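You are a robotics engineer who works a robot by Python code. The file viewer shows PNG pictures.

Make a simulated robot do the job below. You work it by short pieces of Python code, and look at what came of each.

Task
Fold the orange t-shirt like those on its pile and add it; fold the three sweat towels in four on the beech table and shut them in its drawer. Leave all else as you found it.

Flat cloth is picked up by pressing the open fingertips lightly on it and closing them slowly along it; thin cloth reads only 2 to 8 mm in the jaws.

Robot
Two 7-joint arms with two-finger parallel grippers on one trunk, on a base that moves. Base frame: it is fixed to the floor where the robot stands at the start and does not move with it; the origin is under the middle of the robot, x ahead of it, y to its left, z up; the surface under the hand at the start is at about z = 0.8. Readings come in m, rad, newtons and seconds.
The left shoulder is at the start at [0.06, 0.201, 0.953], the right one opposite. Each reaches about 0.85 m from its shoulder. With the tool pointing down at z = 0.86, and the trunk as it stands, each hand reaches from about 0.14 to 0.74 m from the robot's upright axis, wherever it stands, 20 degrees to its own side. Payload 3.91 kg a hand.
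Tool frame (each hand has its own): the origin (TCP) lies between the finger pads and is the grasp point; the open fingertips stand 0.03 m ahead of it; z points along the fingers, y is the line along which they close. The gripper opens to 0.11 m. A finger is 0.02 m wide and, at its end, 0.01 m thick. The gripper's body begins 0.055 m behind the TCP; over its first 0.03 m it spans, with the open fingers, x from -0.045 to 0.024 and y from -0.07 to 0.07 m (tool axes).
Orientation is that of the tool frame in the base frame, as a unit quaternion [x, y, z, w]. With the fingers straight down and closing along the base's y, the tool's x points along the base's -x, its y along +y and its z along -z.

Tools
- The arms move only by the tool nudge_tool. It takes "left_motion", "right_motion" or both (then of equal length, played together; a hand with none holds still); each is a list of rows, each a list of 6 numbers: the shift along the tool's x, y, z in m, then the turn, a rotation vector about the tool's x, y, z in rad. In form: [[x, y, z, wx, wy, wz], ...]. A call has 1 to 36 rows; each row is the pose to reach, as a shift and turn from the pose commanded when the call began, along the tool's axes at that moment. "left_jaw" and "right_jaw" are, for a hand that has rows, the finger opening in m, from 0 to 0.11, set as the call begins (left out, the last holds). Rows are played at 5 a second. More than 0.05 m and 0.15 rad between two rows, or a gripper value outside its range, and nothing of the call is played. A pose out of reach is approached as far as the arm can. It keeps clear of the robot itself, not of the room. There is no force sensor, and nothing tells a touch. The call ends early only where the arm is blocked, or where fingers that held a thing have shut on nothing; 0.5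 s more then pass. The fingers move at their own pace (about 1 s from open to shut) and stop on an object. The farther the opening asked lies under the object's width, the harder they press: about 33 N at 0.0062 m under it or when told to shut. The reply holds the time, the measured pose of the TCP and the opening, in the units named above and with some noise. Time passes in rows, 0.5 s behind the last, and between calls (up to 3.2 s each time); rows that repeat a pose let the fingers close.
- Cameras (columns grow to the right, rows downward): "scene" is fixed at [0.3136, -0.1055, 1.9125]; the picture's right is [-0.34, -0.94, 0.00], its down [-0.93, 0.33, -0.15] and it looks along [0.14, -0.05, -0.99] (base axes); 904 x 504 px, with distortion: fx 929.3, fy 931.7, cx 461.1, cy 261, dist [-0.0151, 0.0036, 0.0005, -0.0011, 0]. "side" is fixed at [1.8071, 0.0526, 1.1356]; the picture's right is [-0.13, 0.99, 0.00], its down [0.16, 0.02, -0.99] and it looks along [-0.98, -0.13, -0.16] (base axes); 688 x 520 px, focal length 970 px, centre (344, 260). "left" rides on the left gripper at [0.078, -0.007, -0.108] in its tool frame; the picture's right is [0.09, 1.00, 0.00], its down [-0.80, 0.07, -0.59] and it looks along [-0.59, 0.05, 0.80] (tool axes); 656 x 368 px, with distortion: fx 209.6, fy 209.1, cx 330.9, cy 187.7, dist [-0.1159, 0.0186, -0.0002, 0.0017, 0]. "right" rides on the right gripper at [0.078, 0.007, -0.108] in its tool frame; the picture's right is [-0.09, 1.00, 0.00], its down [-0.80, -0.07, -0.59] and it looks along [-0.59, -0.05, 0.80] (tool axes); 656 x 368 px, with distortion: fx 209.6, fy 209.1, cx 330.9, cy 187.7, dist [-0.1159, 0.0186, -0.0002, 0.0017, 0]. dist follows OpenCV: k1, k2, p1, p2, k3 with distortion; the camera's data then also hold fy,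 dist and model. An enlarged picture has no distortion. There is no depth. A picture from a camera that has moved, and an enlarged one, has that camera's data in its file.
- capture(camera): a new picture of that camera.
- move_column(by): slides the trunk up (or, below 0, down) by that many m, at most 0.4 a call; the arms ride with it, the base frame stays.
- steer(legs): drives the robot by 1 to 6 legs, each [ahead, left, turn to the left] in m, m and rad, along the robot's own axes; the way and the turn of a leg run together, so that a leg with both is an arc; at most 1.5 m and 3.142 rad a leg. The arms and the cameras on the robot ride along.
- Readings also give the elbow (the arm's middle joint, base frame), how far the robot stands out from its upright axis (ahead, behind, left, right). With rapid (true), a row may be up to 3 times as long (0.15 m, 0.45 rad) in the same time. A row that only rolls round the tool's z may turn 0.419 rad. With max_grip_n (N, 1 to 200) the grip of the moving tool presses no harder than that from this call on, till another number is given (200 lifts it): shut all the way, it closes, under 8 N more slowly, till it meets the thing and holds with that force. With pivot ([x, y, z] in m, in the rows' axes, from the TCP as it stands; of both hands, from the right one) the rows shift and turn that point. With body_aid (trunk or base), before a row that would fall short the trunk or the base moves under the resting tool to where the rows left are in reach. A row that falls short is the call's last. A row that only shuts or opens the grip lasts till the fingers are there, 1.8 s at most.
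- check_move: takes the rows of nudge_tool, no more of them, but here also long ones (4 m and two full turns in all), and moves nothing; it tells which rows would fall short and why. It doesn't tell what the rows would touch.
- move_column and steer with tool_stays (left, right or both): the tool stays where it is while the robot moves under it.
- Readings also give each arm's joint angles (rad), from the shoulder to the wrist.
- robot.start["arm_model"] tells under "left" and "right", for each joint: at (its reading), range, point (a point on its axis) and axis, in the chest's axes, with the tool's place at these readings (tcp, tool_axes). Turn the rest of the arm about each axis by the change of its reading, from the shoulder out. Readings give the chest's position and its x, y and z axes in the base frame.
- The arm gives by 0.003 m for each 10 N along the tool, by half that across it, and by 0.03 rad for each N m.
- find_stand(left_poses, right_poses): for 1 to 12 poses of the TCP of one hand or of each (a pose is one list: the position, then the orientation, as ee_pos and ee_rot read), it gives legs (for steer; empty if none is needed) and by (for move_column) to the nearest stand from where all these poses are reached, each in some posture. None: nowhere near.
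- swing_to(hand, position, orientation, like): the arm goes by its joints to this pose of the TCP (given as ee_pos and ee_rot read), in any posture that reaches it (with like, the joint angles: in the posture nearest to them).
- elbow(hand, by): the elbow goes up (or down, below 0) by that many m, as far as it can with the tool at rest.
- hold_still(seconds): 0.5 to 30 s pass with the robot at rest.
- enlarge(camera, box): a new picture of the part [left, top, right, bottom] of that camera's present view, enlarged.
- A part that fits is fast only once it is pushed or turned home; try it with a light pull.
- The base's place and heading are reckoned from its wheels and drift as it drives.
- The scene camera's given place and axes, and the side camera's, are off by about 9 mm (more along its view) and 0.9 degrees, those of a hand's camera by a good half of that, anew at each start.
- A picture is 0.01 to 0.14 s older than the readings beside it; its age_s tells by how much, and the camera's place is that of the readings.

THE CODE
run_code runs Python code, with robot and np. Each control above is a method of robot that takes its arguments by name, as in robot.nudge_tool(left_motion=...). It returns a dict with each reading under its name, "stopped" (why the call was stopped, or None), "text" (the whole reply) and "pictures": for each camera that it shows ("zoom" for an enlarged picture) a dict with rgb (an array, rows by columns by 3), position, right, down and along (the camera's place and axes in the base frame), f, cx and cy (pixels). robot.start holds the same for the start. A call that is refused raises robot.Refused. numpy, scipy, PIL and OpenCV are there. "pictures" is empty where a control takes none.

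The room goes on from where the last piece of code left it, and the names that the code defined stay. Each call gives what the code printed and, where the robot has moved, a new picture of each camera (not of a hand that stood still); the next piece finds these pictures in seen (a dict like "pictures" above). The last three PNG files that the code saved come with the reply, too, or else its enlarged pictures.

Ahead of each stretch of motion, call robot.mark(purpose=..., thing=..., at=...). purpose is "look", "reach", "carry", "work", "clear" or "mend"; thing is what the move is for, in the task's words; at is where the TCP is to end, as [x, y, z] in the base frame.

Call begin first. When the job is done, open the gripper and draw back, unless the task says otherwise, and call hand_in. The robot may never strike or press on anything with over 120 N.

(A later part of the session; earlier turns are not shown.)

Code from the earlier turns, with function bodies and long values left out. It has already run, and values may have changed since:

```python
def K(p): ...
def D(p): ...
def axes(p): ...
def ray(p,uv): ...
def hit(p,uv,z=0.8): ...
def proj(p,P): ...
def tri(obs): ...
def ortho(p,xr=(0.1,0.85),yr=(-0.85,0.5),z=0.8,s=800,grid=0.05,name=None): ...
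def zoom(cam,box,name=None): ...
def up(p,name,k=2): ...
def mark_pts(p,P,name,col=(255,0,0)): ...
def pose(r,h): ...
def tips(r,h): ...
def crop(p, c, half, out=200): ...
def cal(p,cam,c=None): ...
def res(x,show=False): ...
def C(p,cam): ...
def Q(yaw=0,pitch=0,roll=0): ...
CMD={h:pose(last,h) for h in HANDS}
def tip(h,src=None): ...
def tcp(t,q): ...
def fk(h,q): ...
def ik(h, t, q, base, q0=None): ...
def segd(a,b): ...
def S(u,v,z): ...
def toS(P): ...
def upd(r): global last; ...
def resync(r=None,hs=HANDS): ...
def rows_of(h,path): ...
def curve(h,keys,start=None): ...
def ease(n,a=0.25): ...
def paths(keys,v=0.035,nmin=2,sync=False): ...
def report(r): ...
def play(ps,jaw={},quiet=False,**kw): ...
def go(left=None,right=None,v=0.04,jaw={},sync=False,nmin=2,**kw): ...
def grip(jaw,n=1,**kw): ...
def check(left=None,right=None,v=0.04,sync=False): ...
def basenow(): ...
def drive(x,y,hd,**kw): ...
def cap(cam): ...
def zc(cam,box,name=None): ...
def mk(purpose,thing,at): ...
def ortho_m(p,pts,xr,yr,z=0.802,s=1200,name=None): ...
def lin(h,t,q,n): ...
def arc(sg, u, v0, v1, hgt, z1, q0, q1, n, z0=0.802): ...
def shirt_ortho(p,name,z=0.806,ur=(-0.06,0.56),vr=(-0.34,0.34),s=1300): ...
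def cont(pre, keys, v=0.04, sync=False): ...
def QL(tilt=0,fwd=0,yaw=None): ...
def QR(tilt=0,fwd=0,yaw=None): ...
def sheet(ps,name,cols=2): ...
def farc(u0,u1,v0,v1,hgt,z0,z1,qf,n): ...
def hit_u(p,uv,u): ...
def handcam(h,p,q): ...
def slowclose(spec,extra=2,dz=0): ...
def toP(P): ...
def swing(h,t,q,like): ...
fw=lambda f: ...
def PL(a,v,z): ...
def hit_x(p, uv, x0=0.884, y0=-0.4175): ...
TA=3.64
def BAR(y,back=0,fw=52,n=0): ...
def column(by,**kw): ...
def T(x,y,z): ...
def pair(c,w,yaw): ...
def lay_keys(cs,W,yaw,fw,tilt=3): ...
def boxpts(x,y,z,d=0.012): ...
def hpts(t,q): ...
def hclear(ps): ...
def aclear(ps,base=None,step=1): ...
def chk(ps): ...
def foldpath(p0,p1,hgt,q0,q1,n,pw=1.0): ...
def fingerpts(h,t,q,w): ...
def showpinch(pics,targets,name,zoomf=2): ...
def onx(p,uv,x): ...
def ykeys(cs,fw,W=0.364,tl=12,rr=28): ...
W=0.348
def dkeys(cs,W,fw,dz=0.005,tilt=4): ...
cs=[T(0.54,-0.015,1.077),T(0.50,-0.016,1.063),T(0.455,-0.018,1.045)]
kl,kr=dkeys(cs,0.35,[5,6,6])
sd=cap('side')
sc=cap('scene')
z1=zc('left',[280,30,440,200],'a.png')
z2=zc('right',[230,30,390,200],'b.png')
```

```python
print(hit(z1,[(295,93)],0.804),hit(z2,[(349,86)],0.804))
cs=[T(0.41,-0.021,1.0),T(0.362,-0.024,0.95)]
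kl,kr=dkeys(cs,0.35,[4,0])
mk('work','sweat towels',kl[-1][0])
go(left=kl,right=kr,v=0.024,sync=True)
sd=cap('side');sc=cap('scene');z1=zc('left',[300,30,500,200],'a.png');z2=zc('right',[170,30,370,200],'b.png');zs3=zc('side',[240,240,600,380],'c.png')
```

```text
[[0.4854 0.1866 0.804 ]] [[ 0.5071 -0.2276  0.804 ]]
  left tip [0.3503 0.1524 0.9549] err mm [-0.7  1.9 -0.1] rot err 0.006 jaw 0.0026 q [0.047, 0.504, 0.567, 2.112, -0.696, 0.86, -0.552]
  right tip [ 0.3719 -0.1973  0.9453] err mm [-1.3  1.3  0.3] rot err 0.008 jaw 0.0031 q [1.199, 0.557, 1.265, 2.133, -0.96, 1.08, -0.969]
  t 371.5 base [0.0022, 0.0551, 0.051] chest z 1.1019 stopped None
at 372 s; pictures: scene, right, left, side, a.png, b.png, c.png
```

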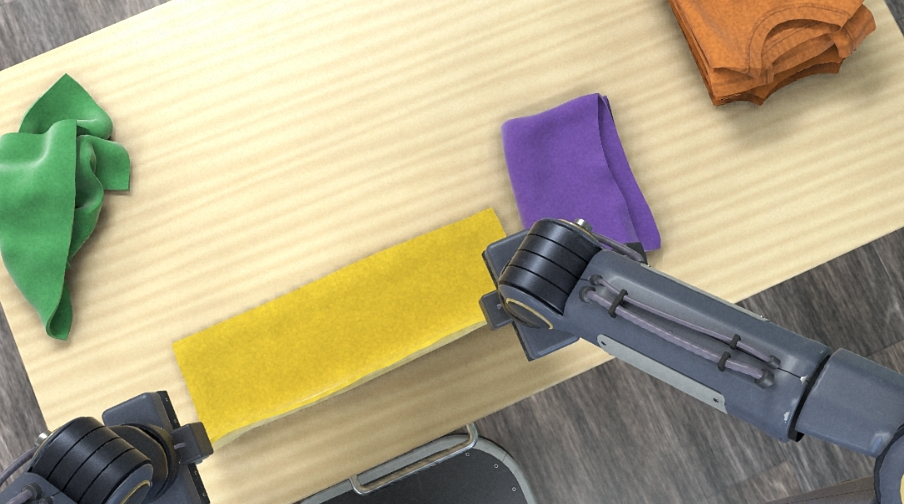

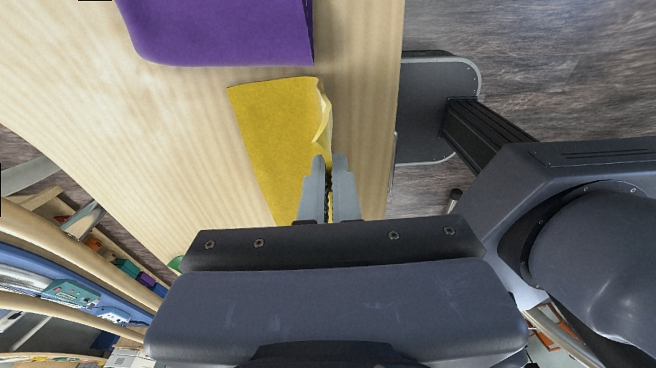

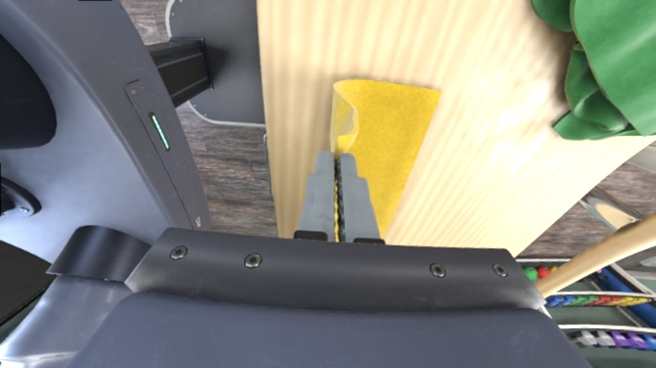

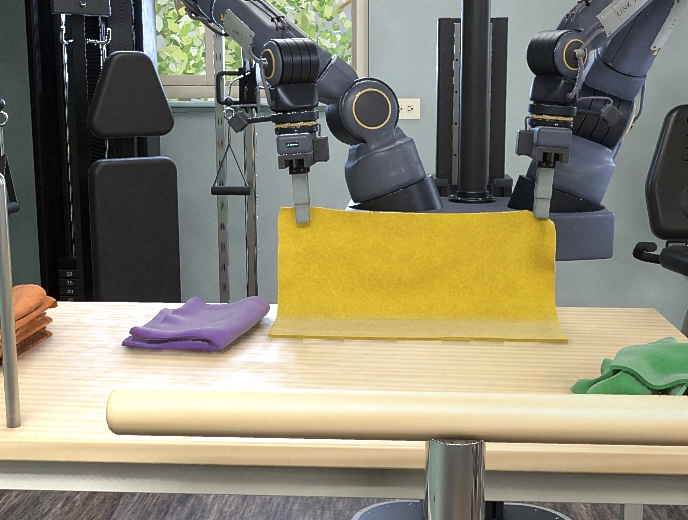

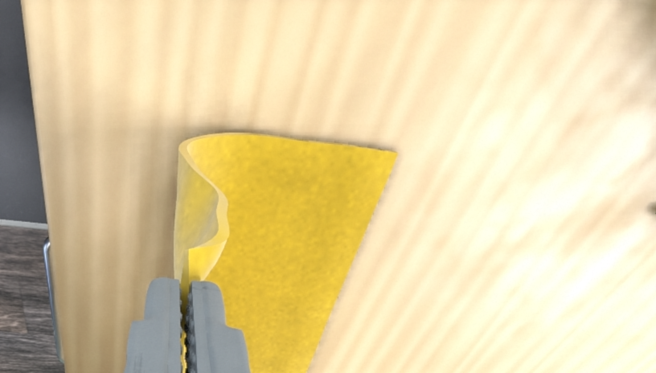

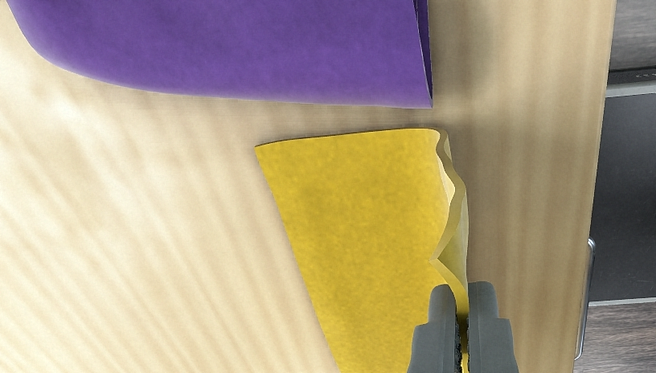

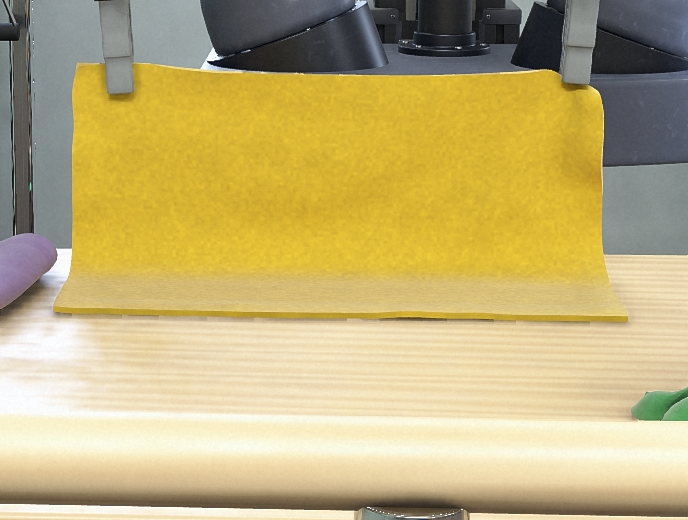

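```python
bl=hit(z1,[(397,153)],0.804)[0];br=hit(z2,[(255,147)],0.804)[0];print(bl,br)
a=tip('left');b=tip('right')
aE=T(bl[0]-0.022,0.159,0.819);bE=T(br[0]-0.038,-0.191,0.817)
fr=[(0.22,0.03),(0.52,0.2),(0.8,0.55)];fw=[-4,-12,-20,-26]
kl2=[(a+(aE-a)*[f,f,g],QL(3,w,TA)) for (f,g),w in zip(fr,fw)]+[(aE,QL(3,fw[-1],TA))]
kr2=[(b+(bE-b)*[f,f,g],QR(3,w,TA)) for (f,g),w in zip(fr,fw)]+[(bE,QR(3,fw[-1],TA))]
mk('work','sweat towels',aE)
go(left=kl2,right=kr2,v=0.02,sync=True)
z1=zc('left',[220,60,440,220],'a.png');z2=zc('right',[220,60,440,220],'b.png');sc=cap('scene');ortho(sc,(0.3,0.58),(-0.28,0.25),0.81,1800,0.02,'c.png');
```

```text
[0.4847 0.1854 0.804 ] [ 0.506  -0.2265  0.804 ]
  left tip [0.4627 0.1602 0.8192] err mm [-0.1  1.3  0.3] rot err 0.005 jaw 0.0024 q [0.105, 1.213, 0.454, 1.286, -0.623, 1.311, -0.958]
  right tip [ 0.4674 -0.1895  0.8173] err mm [-0.7  1.5  0.4] rot err 0.005 jaw 0.0031 q [0.67, 1.182, 0.836, 1.382, -1.045, 1.529, -1.108]
  t 375.0 base [0.0022, 0.0551, 0.051] chest z 1.1013 stopped None
at 375 s; pictures: scene, right, left, side, a.png, b.png, c.png
```

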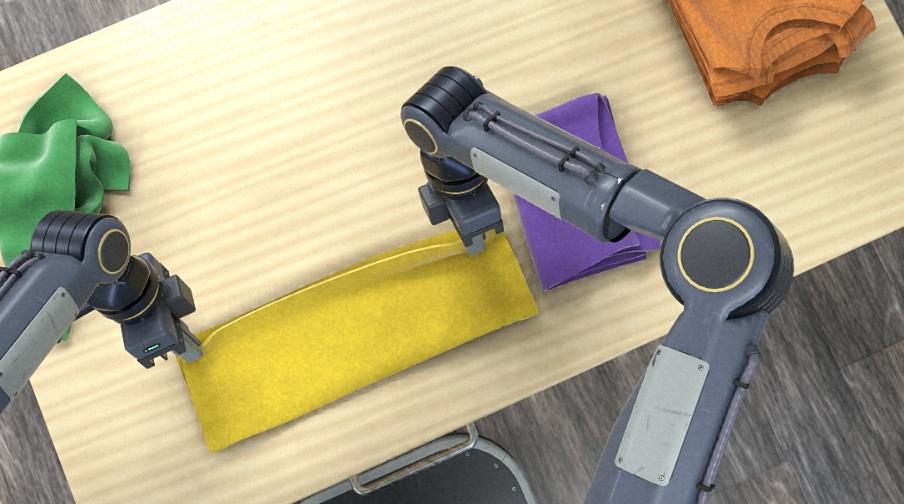

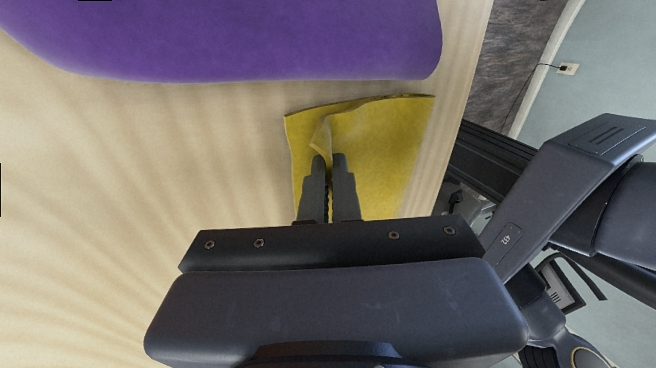

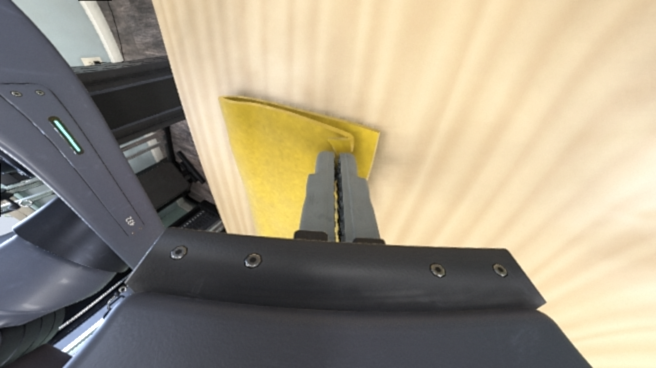

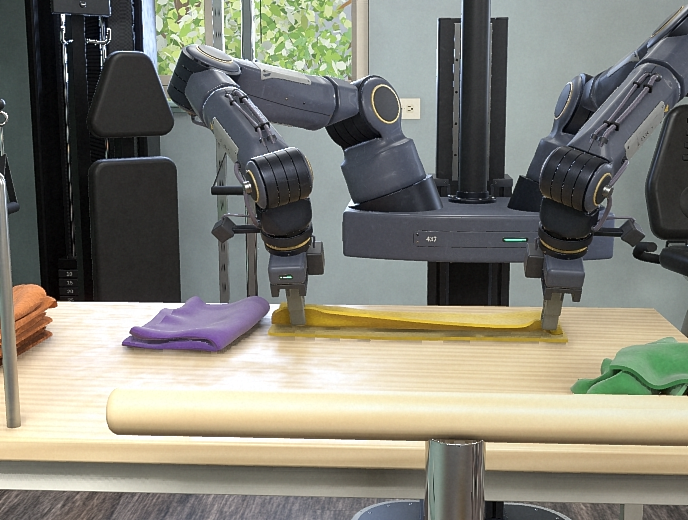

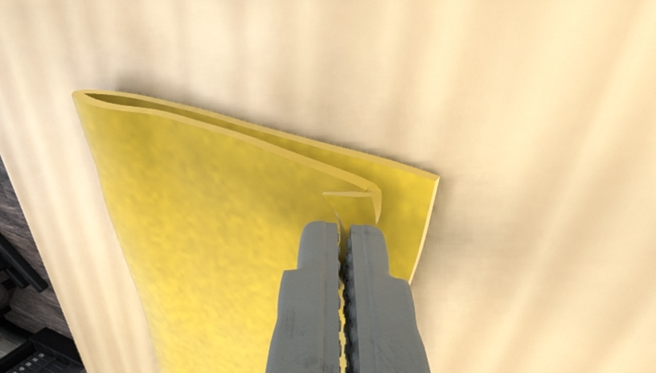

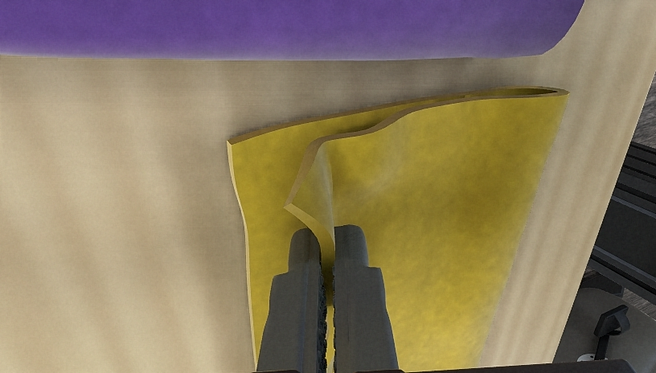

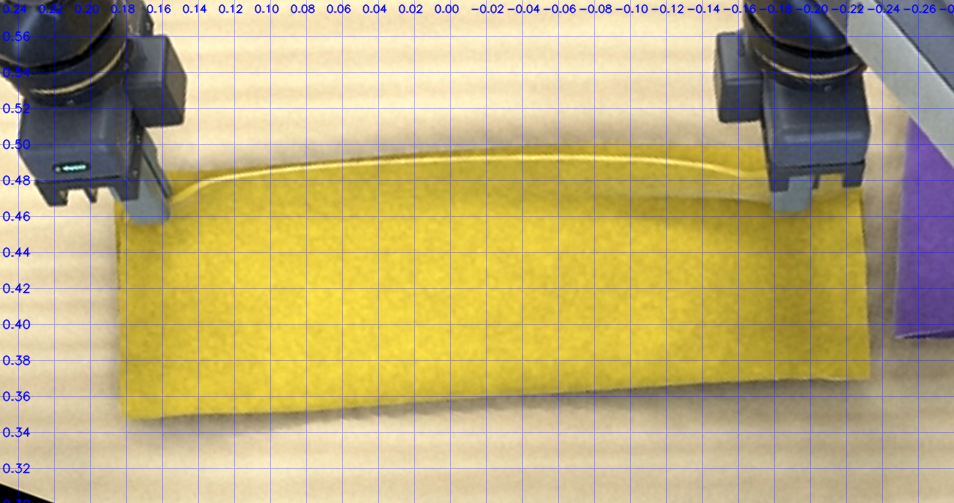

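```python
a=tip('left');b=tip('right')
kl=[(a+[0.002,0,0.003],QL(3,-26,TA)),(a+[0.016,0.001,0.003],QL(3,-20,TA)),(a+[0.034,0.003,0.007],QL(3,-11,TA)),(a+[0.04,0.008,0.035],QL(2,-3,TA+3))]
kr=[(b+[0.002,0,0.004],QR(3,-26,TA)),(b+[0.02,0.001,0.003],QR(3,-20,TA)),(b+[0.045,0.003,0.007],QR(3,-11,TA)),(b+[0.052,0.008,0.035],QR(2,-3,TA-3))]
S1=paths({'left':kl,'right':kr},0.014,2,True)
qy0=(2,0,-6);py=T(0.415,0.168,0.802)
L2=cont({'left':S1['left']},{'left':[(T(0.505,0.26,0.905),Q(-50,8,0)),(T(0.50,0.375,0.905),Q(-15,22,-3))]},0.035)['left']
R2=cont({'right':S1['right']},{'right':[(T(0.48,-0.02,0.885),Q(50,0,0)),(py+[0,0,0.05],Q(*qy0))]},0.035)['right']
A={'left':L2,'right':R2};print(len(L2),len(R2),hclear(A));chk(A)
mk('clear','sweat towels',kr[-1][0])
play(S1,{'left':0.03,'right':0.036},max_grip_n=200,quiet=True)
mk('reach','sweat towels',py)
n=len(S1['left']);play({'left':L2[n:],'right':R2[n:]},{'right':0.042})
Rr=cap('right');L=cap('left');showpinch([Rr],[(py,Q(*qy0),0.042)],'a.png');zgl=zc('left',[180,60,440,230],'b.png');zs=zc('side',[250,280,590,370],'c.png')
```

```text
20 23 [0.221 0.222 0.222 0.223 0.223 0.223 0.221 0.219 0.218 0.214 0.209 0.204 0.197 0.18  0.166 0.155 0.147 0.139 0.127 0.109 0.089 0.075 0.067]
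23 rows every row is in reach
  left tip [0.5001 0.3762 0.9044] err mm [ 0.2  1.3 -0.6] rot err 0.005 jaw 0.0306 q [0.501, 0.555, 0.267, 1.838, -0.483, 0.424, -0.279]
  right tip [0.4156 0.1691 0.8519] err mm [ 0.6  1.2 -0.1] rot err 0.002 jaw 0.042 q [-0.267, 1.25, 0.642, 1.499, -1.101, 1.192, 1.428]
  t 381.4 base [0.0022, 0.0552, 0.051] chest z 1.102 stopped None
at 381 s; pictures: scene, right, left, side, a.png, b.png, c.png
```

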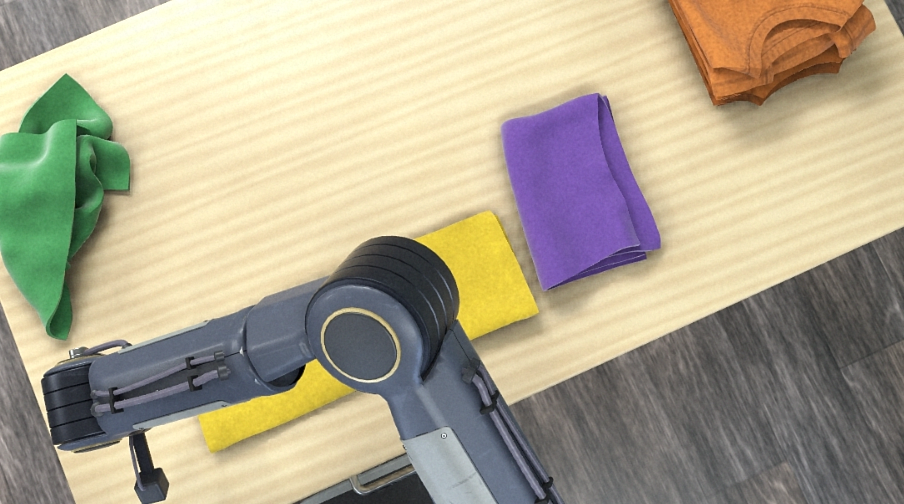

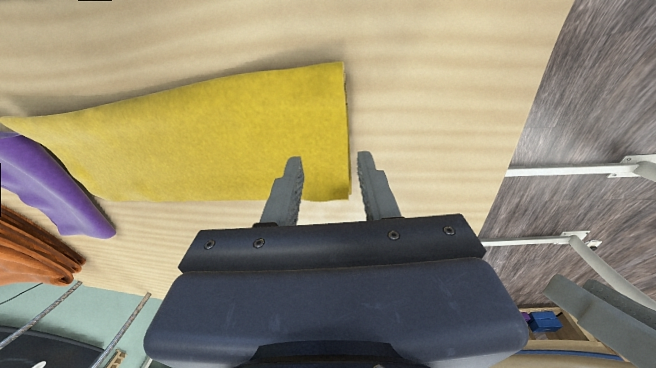

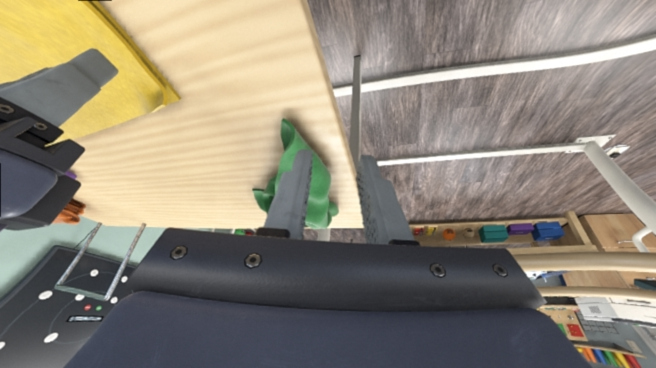

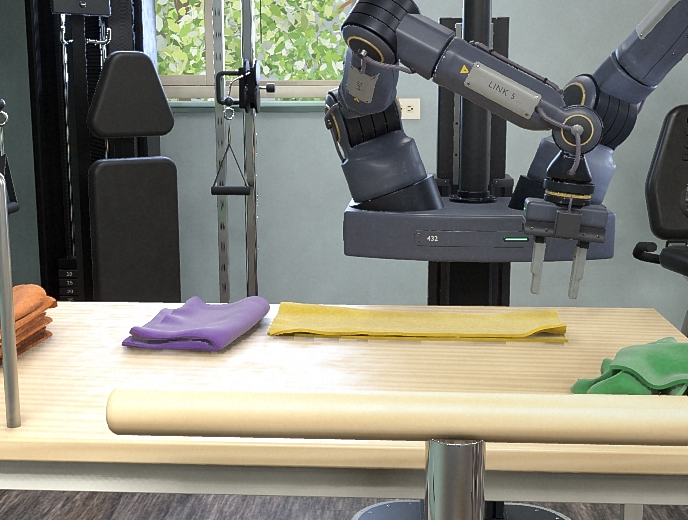

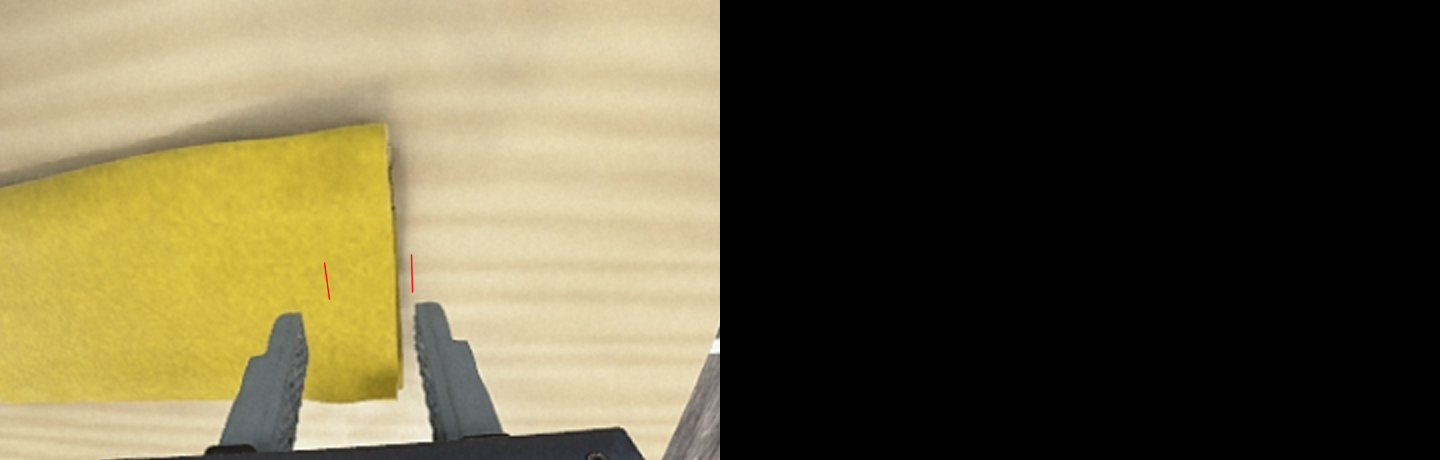

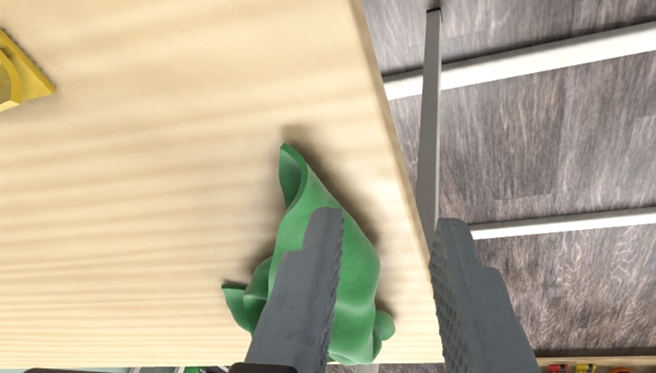

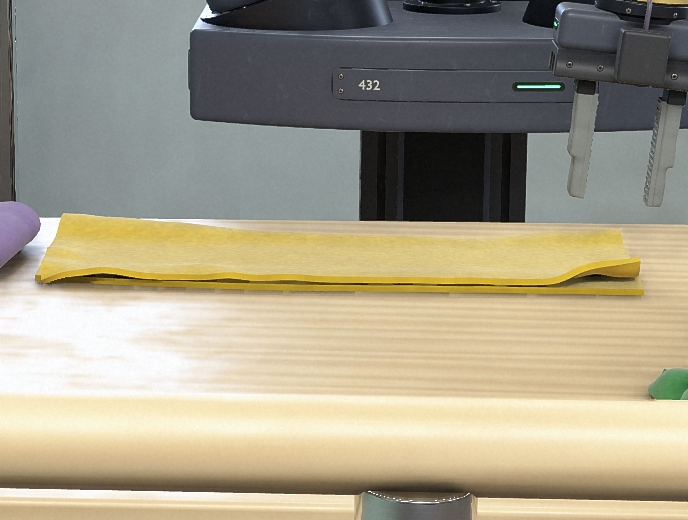

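```python
print(hit(Rr,[(344,62),(348,140),(349,199)],0.808))
py=T(0.420,0.1665,0.8018);qy0=(0,0,-6)
mk('reach','sweat towels',py)
go(right=[(py,Q(*qy0))],v=0.016,quiet=True)
slowclose({'right':([0,-0.014,0],0.035)})
z2=zc('right',[230,60,430,230],'a.png');z1=zc('side',[480,280,620,370],'b.png');z3=zc('left',[60,0,220,140],'c.png')
```

```text
[[0.3472 0.1792 0.808 ]
 [0.4142 0.1816 0.808 ]
 [0.4872 0.1823 0.808 ]]
  left tip [0.5005 0.3762 0.9044] err mm [ 0.6  1.3 -0.6] rot err 0.005 jaw 0.0306 q [0.501, 0.555, 0.267, 1.836, -0.483, 0.426, -0.279]
  right tip [0.4205 0.1562 0.8048] err mm [0.5 3.7 3. ] rot err 0.001 jaw 0.0128 q [-0.225, 1.323, 0.597, 1.503, -1.173, 1.117, 1.471]
  t 387.7 base [0.0022, 0.0551, 0.051] chest z 1.1017 stopped None
at 388 s; pictures: scene, right, side, a.png, b.png, c.png
```

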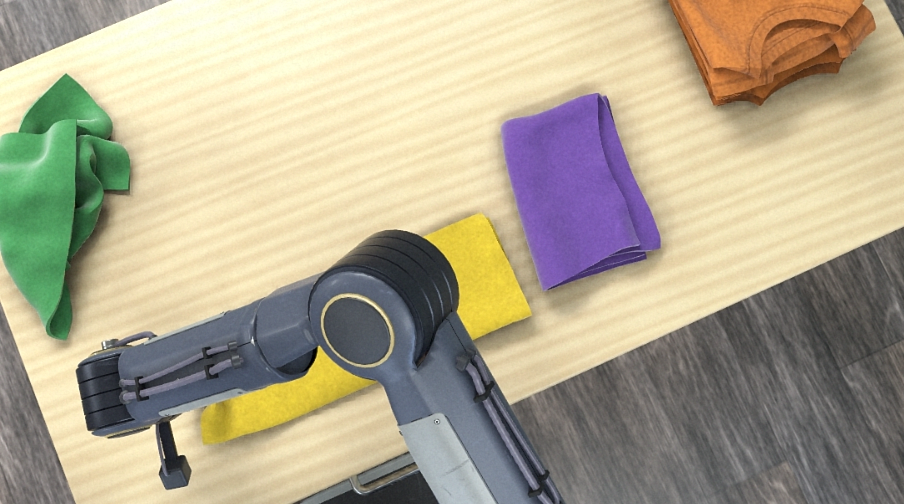

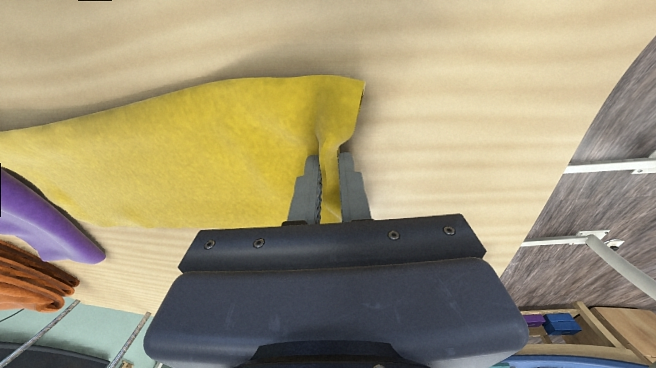

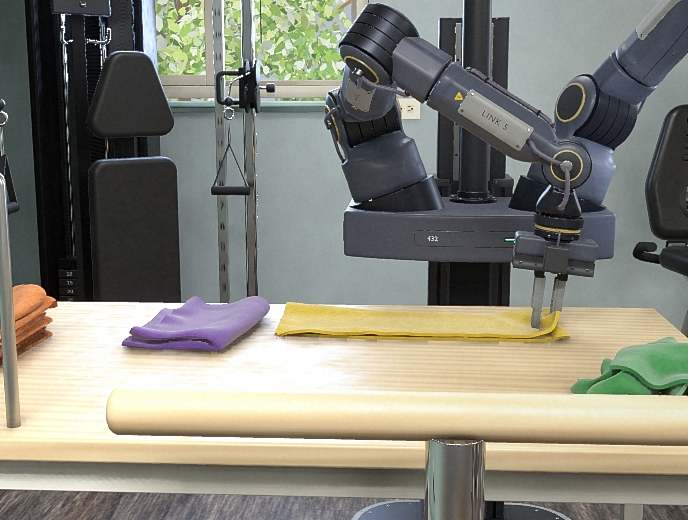

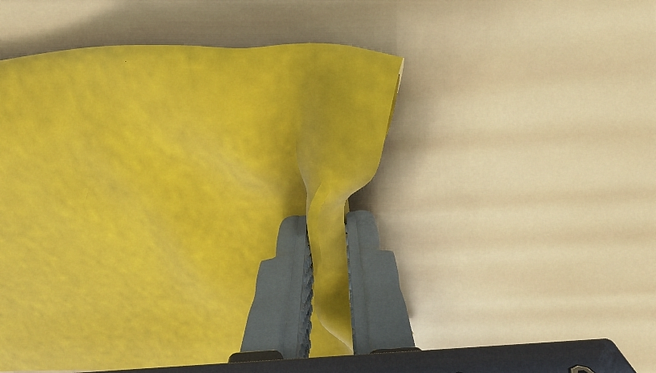

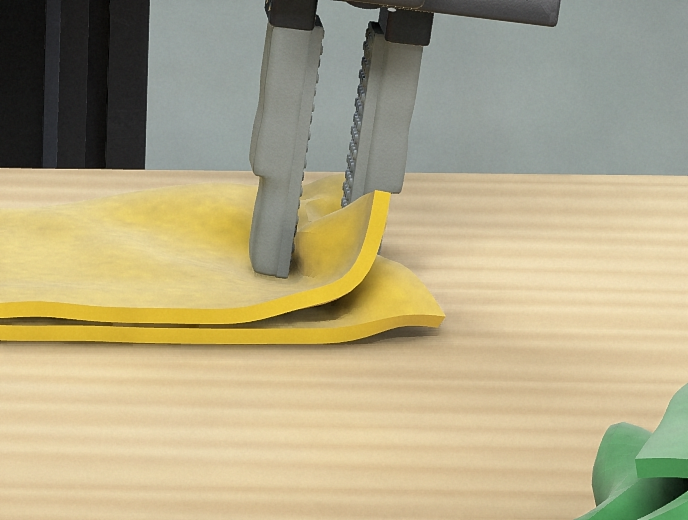

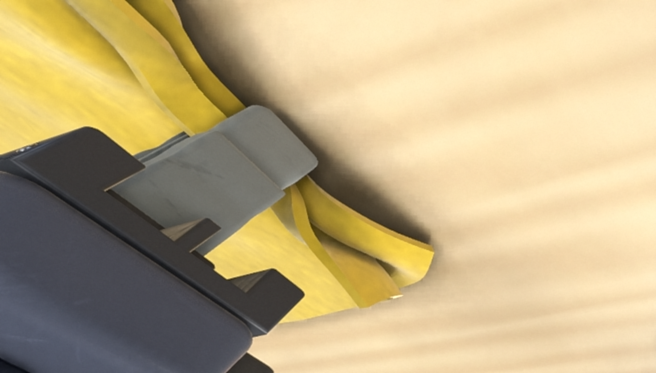

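```python
sc=C(seen['scene'],'scene');cr=hit(sc,[(483,213),(531,317)],0.808);print(cr)
e=T(cr[:,0].mean()+0.003,cr[:,1].mean()-0.003+0.040,0.824)
mk('work','sweat towels',e)
r=play({'right':[(tip('right')+[0,0,0.0015],CMD['right'][1])]},{'right':0},max_grip_n=25)
F={'right':foldpath(tip('right'),e,0.148,qy0,(6,0,30),22)}
if r['right_grip_width']>0.004: play(F)
z2=zc('right',[200,30,500,240],'a.png');z1=zc('side',[260,270,440,370],'b.png');sc=cap('scene');ortho(sc,(0.3,0.58),(-0.28,0.05),0.815,2400,0.02,'c.png');
```

```text
[[ 0.5056 -0.2121  0.808 ]
 [ 0.3685 -0.2226  0.808 ]]
  left tip [0.5005 0.3761 0.9044] err mm [ 0.6  1.2 -0.6] rot err 0.005 jaw 0.0306 q [0.501, 0.555, 0.267, 1.836, -0.483, 0.426, -0.279]
  right tip [0.4207 0.1548 0.8052] err mm [0.7 2.4 1.9] rot err 0.001 jaw 0.0106 q [-0.223, 1.321, 0.597, 1.506, -1.171, 1.117, 1.47]
  t 388.6 base [0.0022, 0.0551, 0.051] chest z 1.1016 stopped None
  left tip [0.5005 0.375  0.9047] err mm [ 0.6 -0.  -0.3] rot err 0.004 jaw 0.0306 q [0.501, 0.555, 0.267, 1.834, -0.483, 0.428, -0.279]
  right tip [ 0.4403 -0.1793  0.8246] err mm [0.2 1.2 0.6] rot err 0.005 jaw 0.0106 q [1.14, 1.049, 0.988, 1.768, -0.864, 0.948, 0.145]
  t 394.0 base [0.0022, 0.0551, 0.051] chest z 1.1012 stopped None
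at 394 s; pictures: scene, right, side, a.png, b.png, c.png
```

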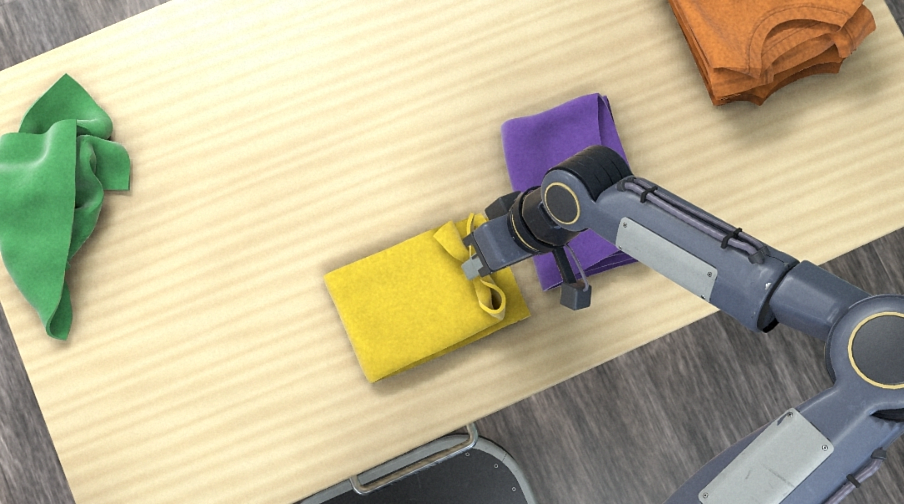

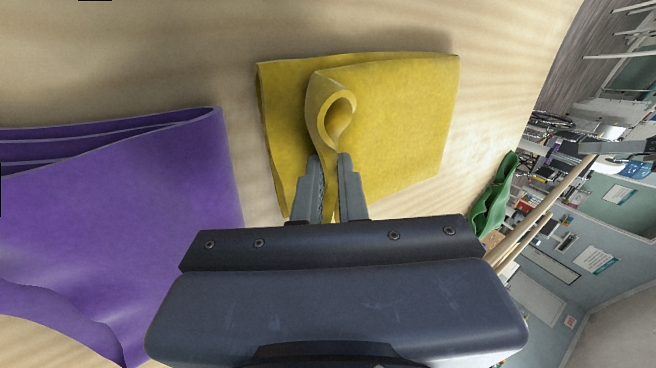

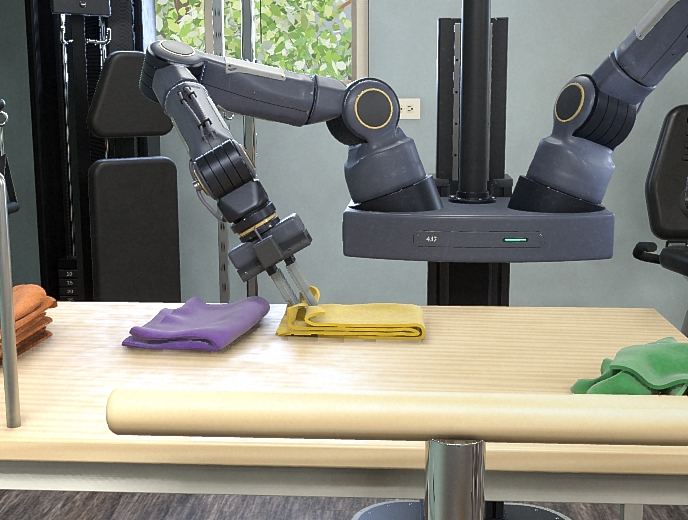

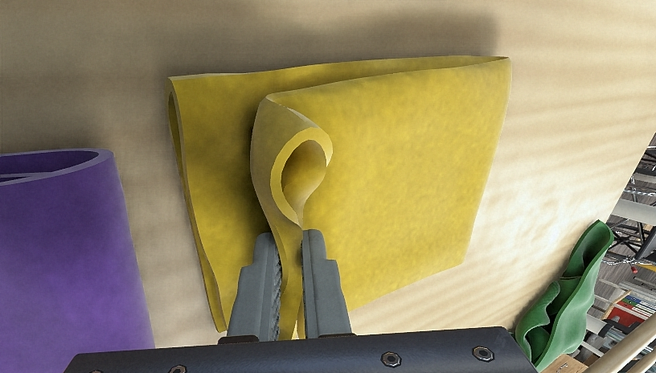

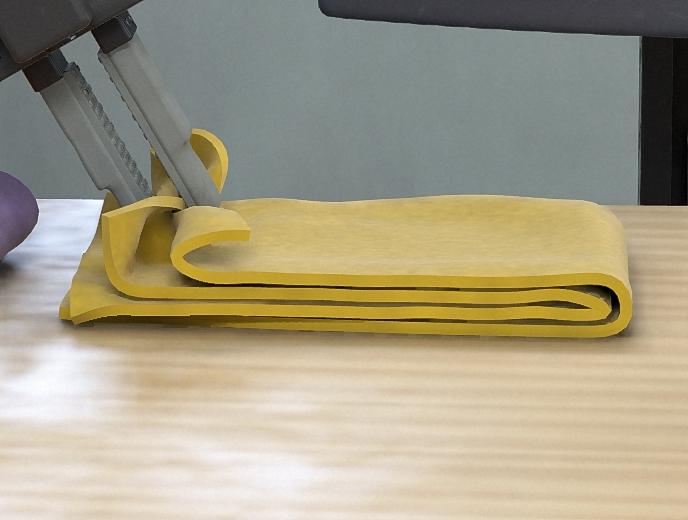

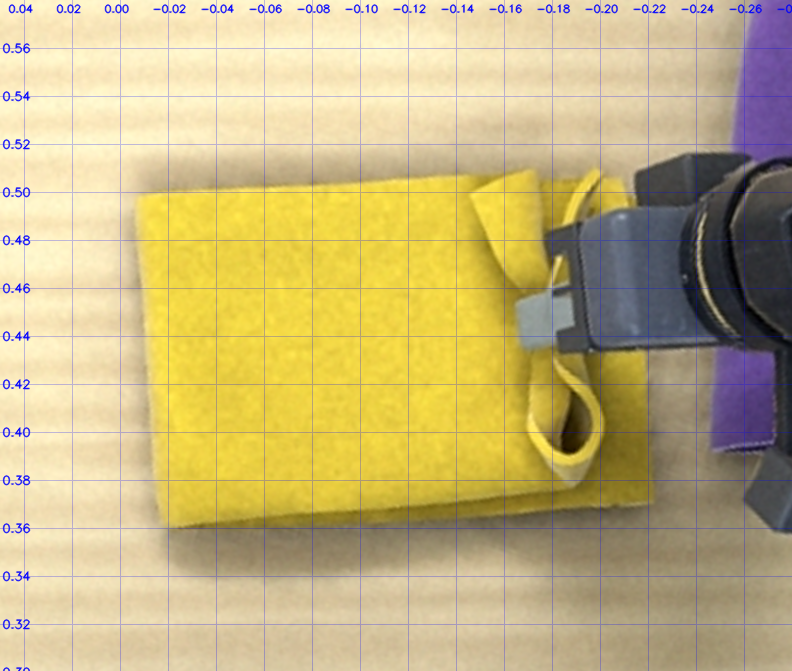

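```python
b=tip('right')
kr=[(b+[0,0.002,0.003],Q(6,0,24)),(b+[0.006,-0.012,0.001],Q(6,0,14)),(b+[0.014,-0.032,0.002],Q(6,0,6)),(b+[0.018,-0.044,0.014],Q(6,0,2)),(b+[0.02,-0.046,0.045],Q(8,0,0))]
mk('clear','sweat towels',kr[-1][0])
go(right=kr,v=0.012,jaw={'right':0.03},max_grip_n=200)
z2=zc('right',[250,30,550,240],'a.png');z1=zc('side',[260,270,440,370],'b.png');sc=cap('scene');ortho(sc,(0.3,0.58),(-0.28,0.05),0.815,2400,0.02,'c.png');
```

```text
left tip [0.5005 0.3753 0.9046] err mm [ 0.6  0.3 -0.4] rot err 0.004 jaw 0.0306 q [0.501, 0.557, 0.267, 1.836, -0.483, 0.424, -0.279]
  right tip [ 0.4595 -0.2242  0.8699] err mm [-0.6  2.3  0.9] rot err 0.005 jaw 0.0297 q [0.836, 0.763, 0.806, 1.848, -1.122, 1.007, 0.494]
  t 397.6 base [0.0022, 0.0551, 0.051] chest z 1.1021 stopped None
at 398 s; pictures: scene, right, side, a.png, b.png, c.png
```

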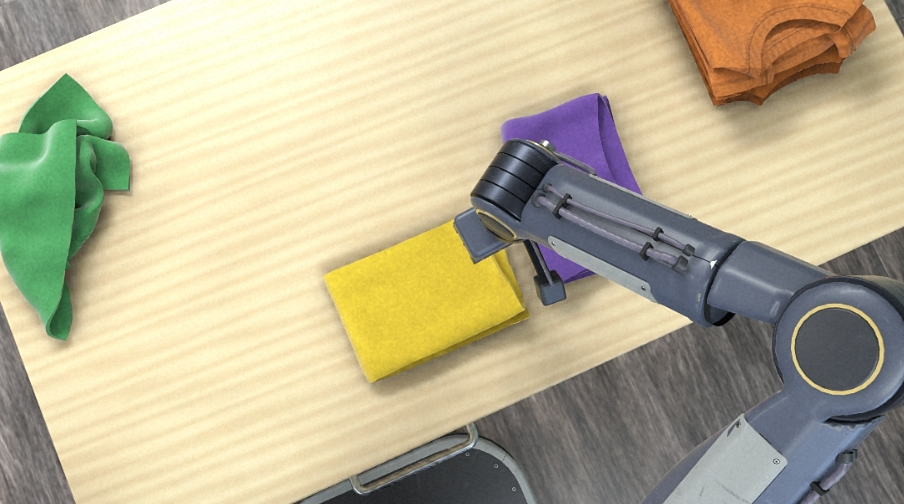

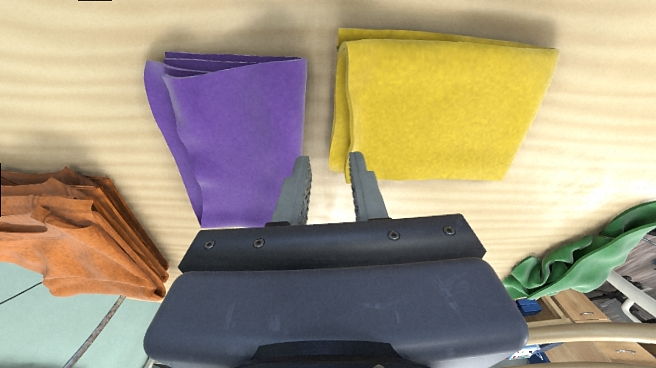

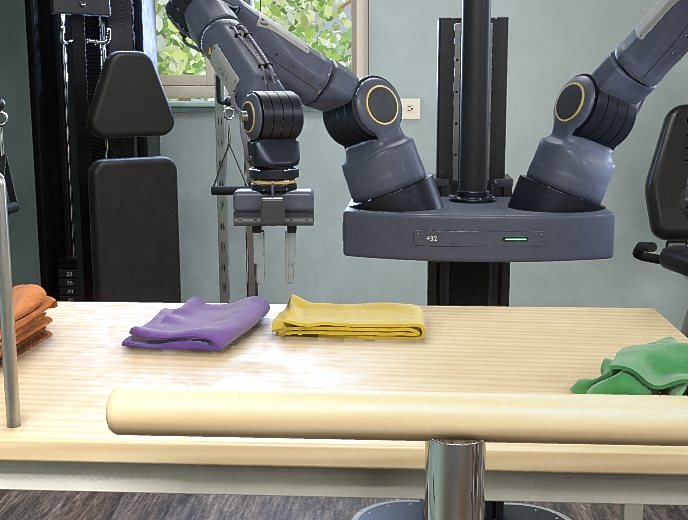

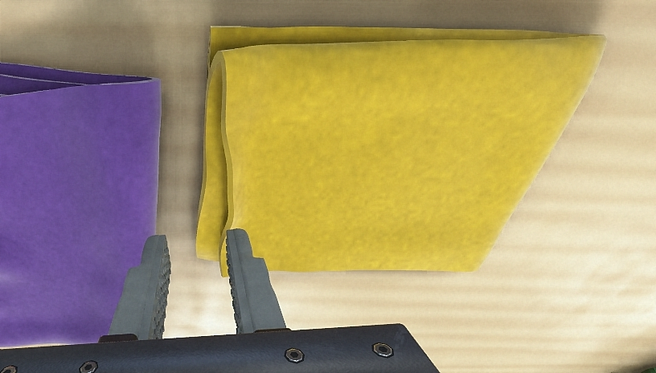

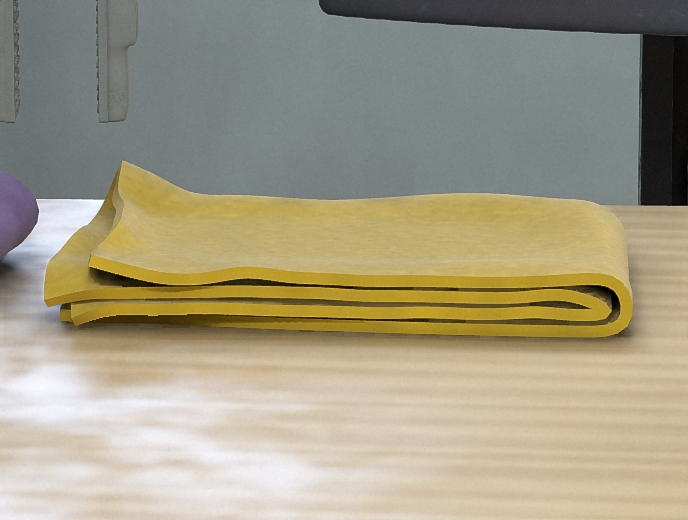

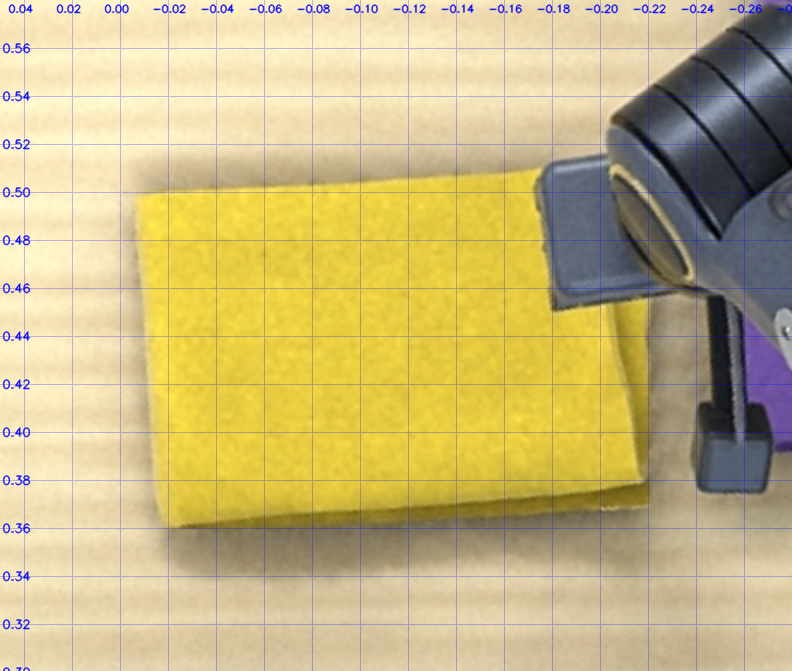

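```python
qG2=Q(150,-15,-35);G2p=T(0.748,0.212,0.847);ax2=qG2.apply([0,0,1]);print(ax2)
qG4=Q(-12,32,0);G4p=T(0.555,0.316,0.817);ax4=qG4.apply([0,0,1])
kr=[(T(0.58,-0.04,0.93),Q(75,-3,-8)),(G2p-ax2*0.065,qG2)]
kl=[(G4p-ax4*0.06,qG4)]
A={**paths({'right':kr},0.04),**paths({'left':kl},0.02)}
print(hclear(A));aclear(A,step=5);chk(A)
B={'right':A['right']+[(G2p+ax2*0.02,qG2)],'left':A['left']+[(G4p,qG4)]};chk(B);aclear(B,step=30)
zg=zc('scene',[30,60,150,220],'a.png');zg4=zc('scene',[20,260,110,350],'b.png');zs=zc('side',[560,320,688,410],'c.png')
```

```text
[ 0.4704  0.3907 -0.7912]
[0.444 0.419 0.392 0.361 0.335 0.315 0.295 0.276 0.26  0.244 0.23  0.216 0.2   0.186 0.174 0.164 0.154 0.147 0.14  0.134 0.131 0.129 0.127 0.126]
[(0, np.float64(0.403), np.float64(0.0)), (5, np.float64(0.403), np.float64(0.0)), (10, np.float64(0.375), np.float64(0.0)), (15, np.float64(0.297), np.float64(0.0)), (20, np.float64(0.254), np.float64(0.0)), (23, np.float64(0.248), np.float64(0.0))]
{'left': array([ 0.11,  0.68, -0.13,  1.95, -0.36, -0.06, -0.18]), 'right': array([ 0.02,  1.48,  0.96,  0.89, -1.5 ,  0.78, -1.76])}
24 rows every row is in reach
25 rows every row is in reach
[(0, np.float64(0.403), np.float64(0.0)), (24, np.float64(0.229), np.float64(0.0))]
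{'left': array([ 0.12,  0.87, -0.14,  1.81, -0.32, -0.11, -0.2 ]), 'right': array([-0.2 ,  1.74,  0.93,  0.31, -1.23,  0.74, -2.15])}
at 398 s; pictures: scene, side, a.png, b.png, c.png
```

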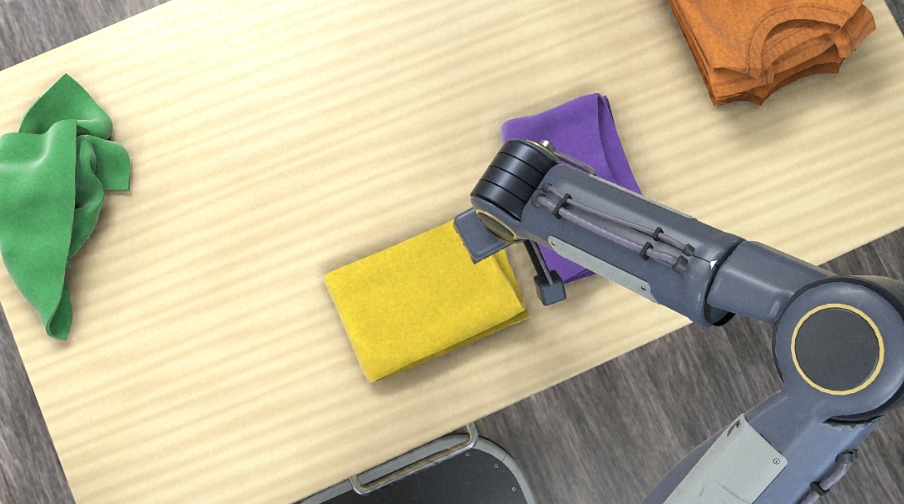

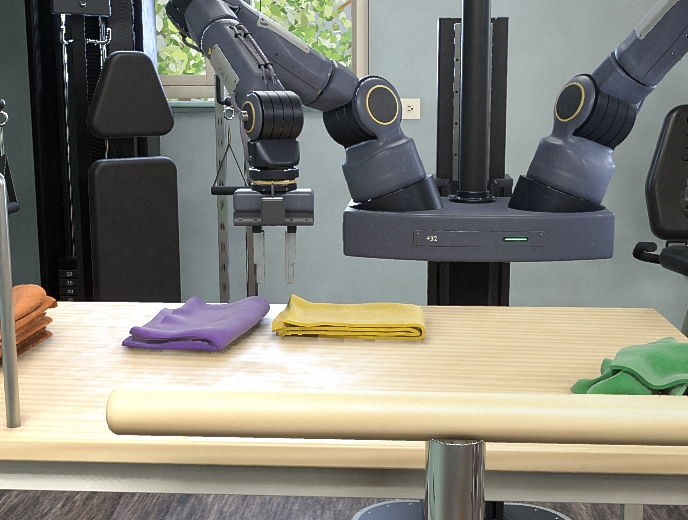

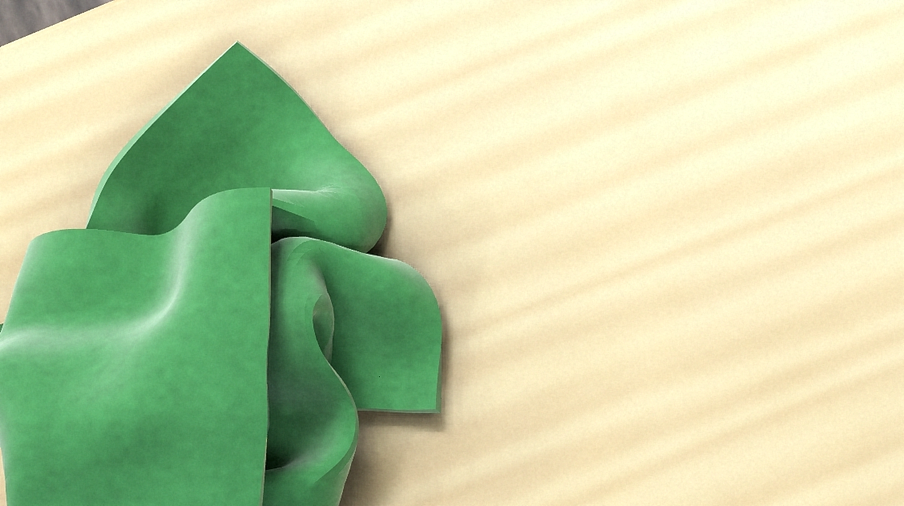

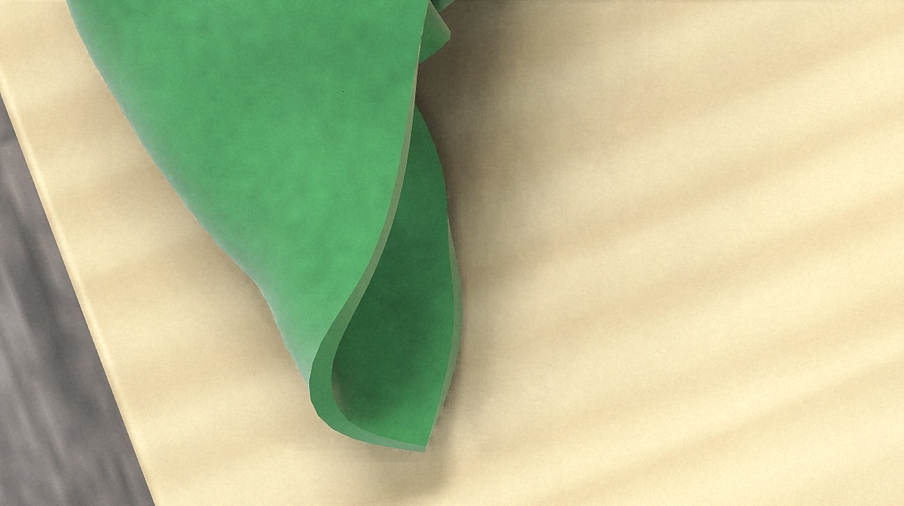

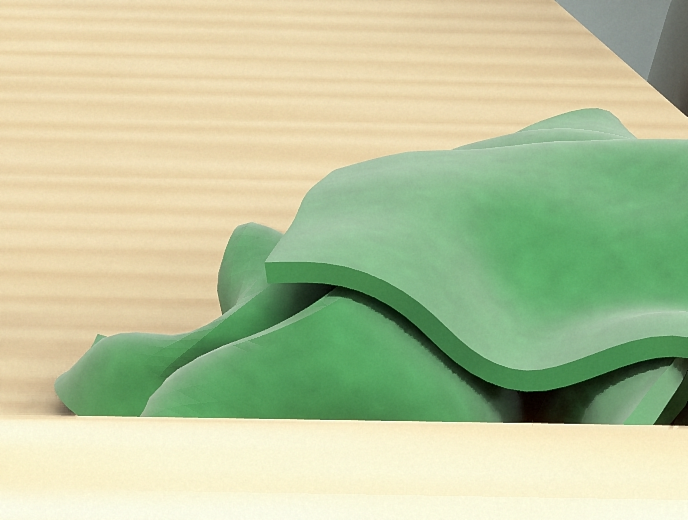

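```python
qG4=Q(8,28,0);G4p=T(0.556,0.314,0.812);ax4=qG4.apply([0,0,1])
kl=[(G4p-ax4*0.06,qG4)]
A={**paths({'right':kr},0.04),**paths({'left':kl},0.02)}
print(hclear(A).min())
mk('reach','sweat towels',G2p)
play(A,{'left':0.03,'right':0.036})
zl=zc('left',[250,70,410,210],'a.png');zr=zc('right',[240,70,420,220],'b.png');zs=zc('side',[540,290,688,410],'c.png')
```

```text
0.092
  left tip [0.5286 0.3102 0.8646] err mm [ 0.4  0.3 -0.5] rot err 0.006 jaw 0.0306 q [-0.367, 0.803, -0.555, 1.946, -0.424, -0.038, 0.483]
  right tip [0.7181 0.1873 0.8991] err mm [0.7 0.7 0.7] rot err 0.005 jaw 0.0356 q [0.031, 1.468, 0.976, 0.927, -1.527, 0.789, -1.724]
  t 403.5 base [0.0022, 0.0551, 0.051] chest z 1.1019 stopped None
at 403 s; pictures: scene, right, left, side, a.png, b.png, c.png
```

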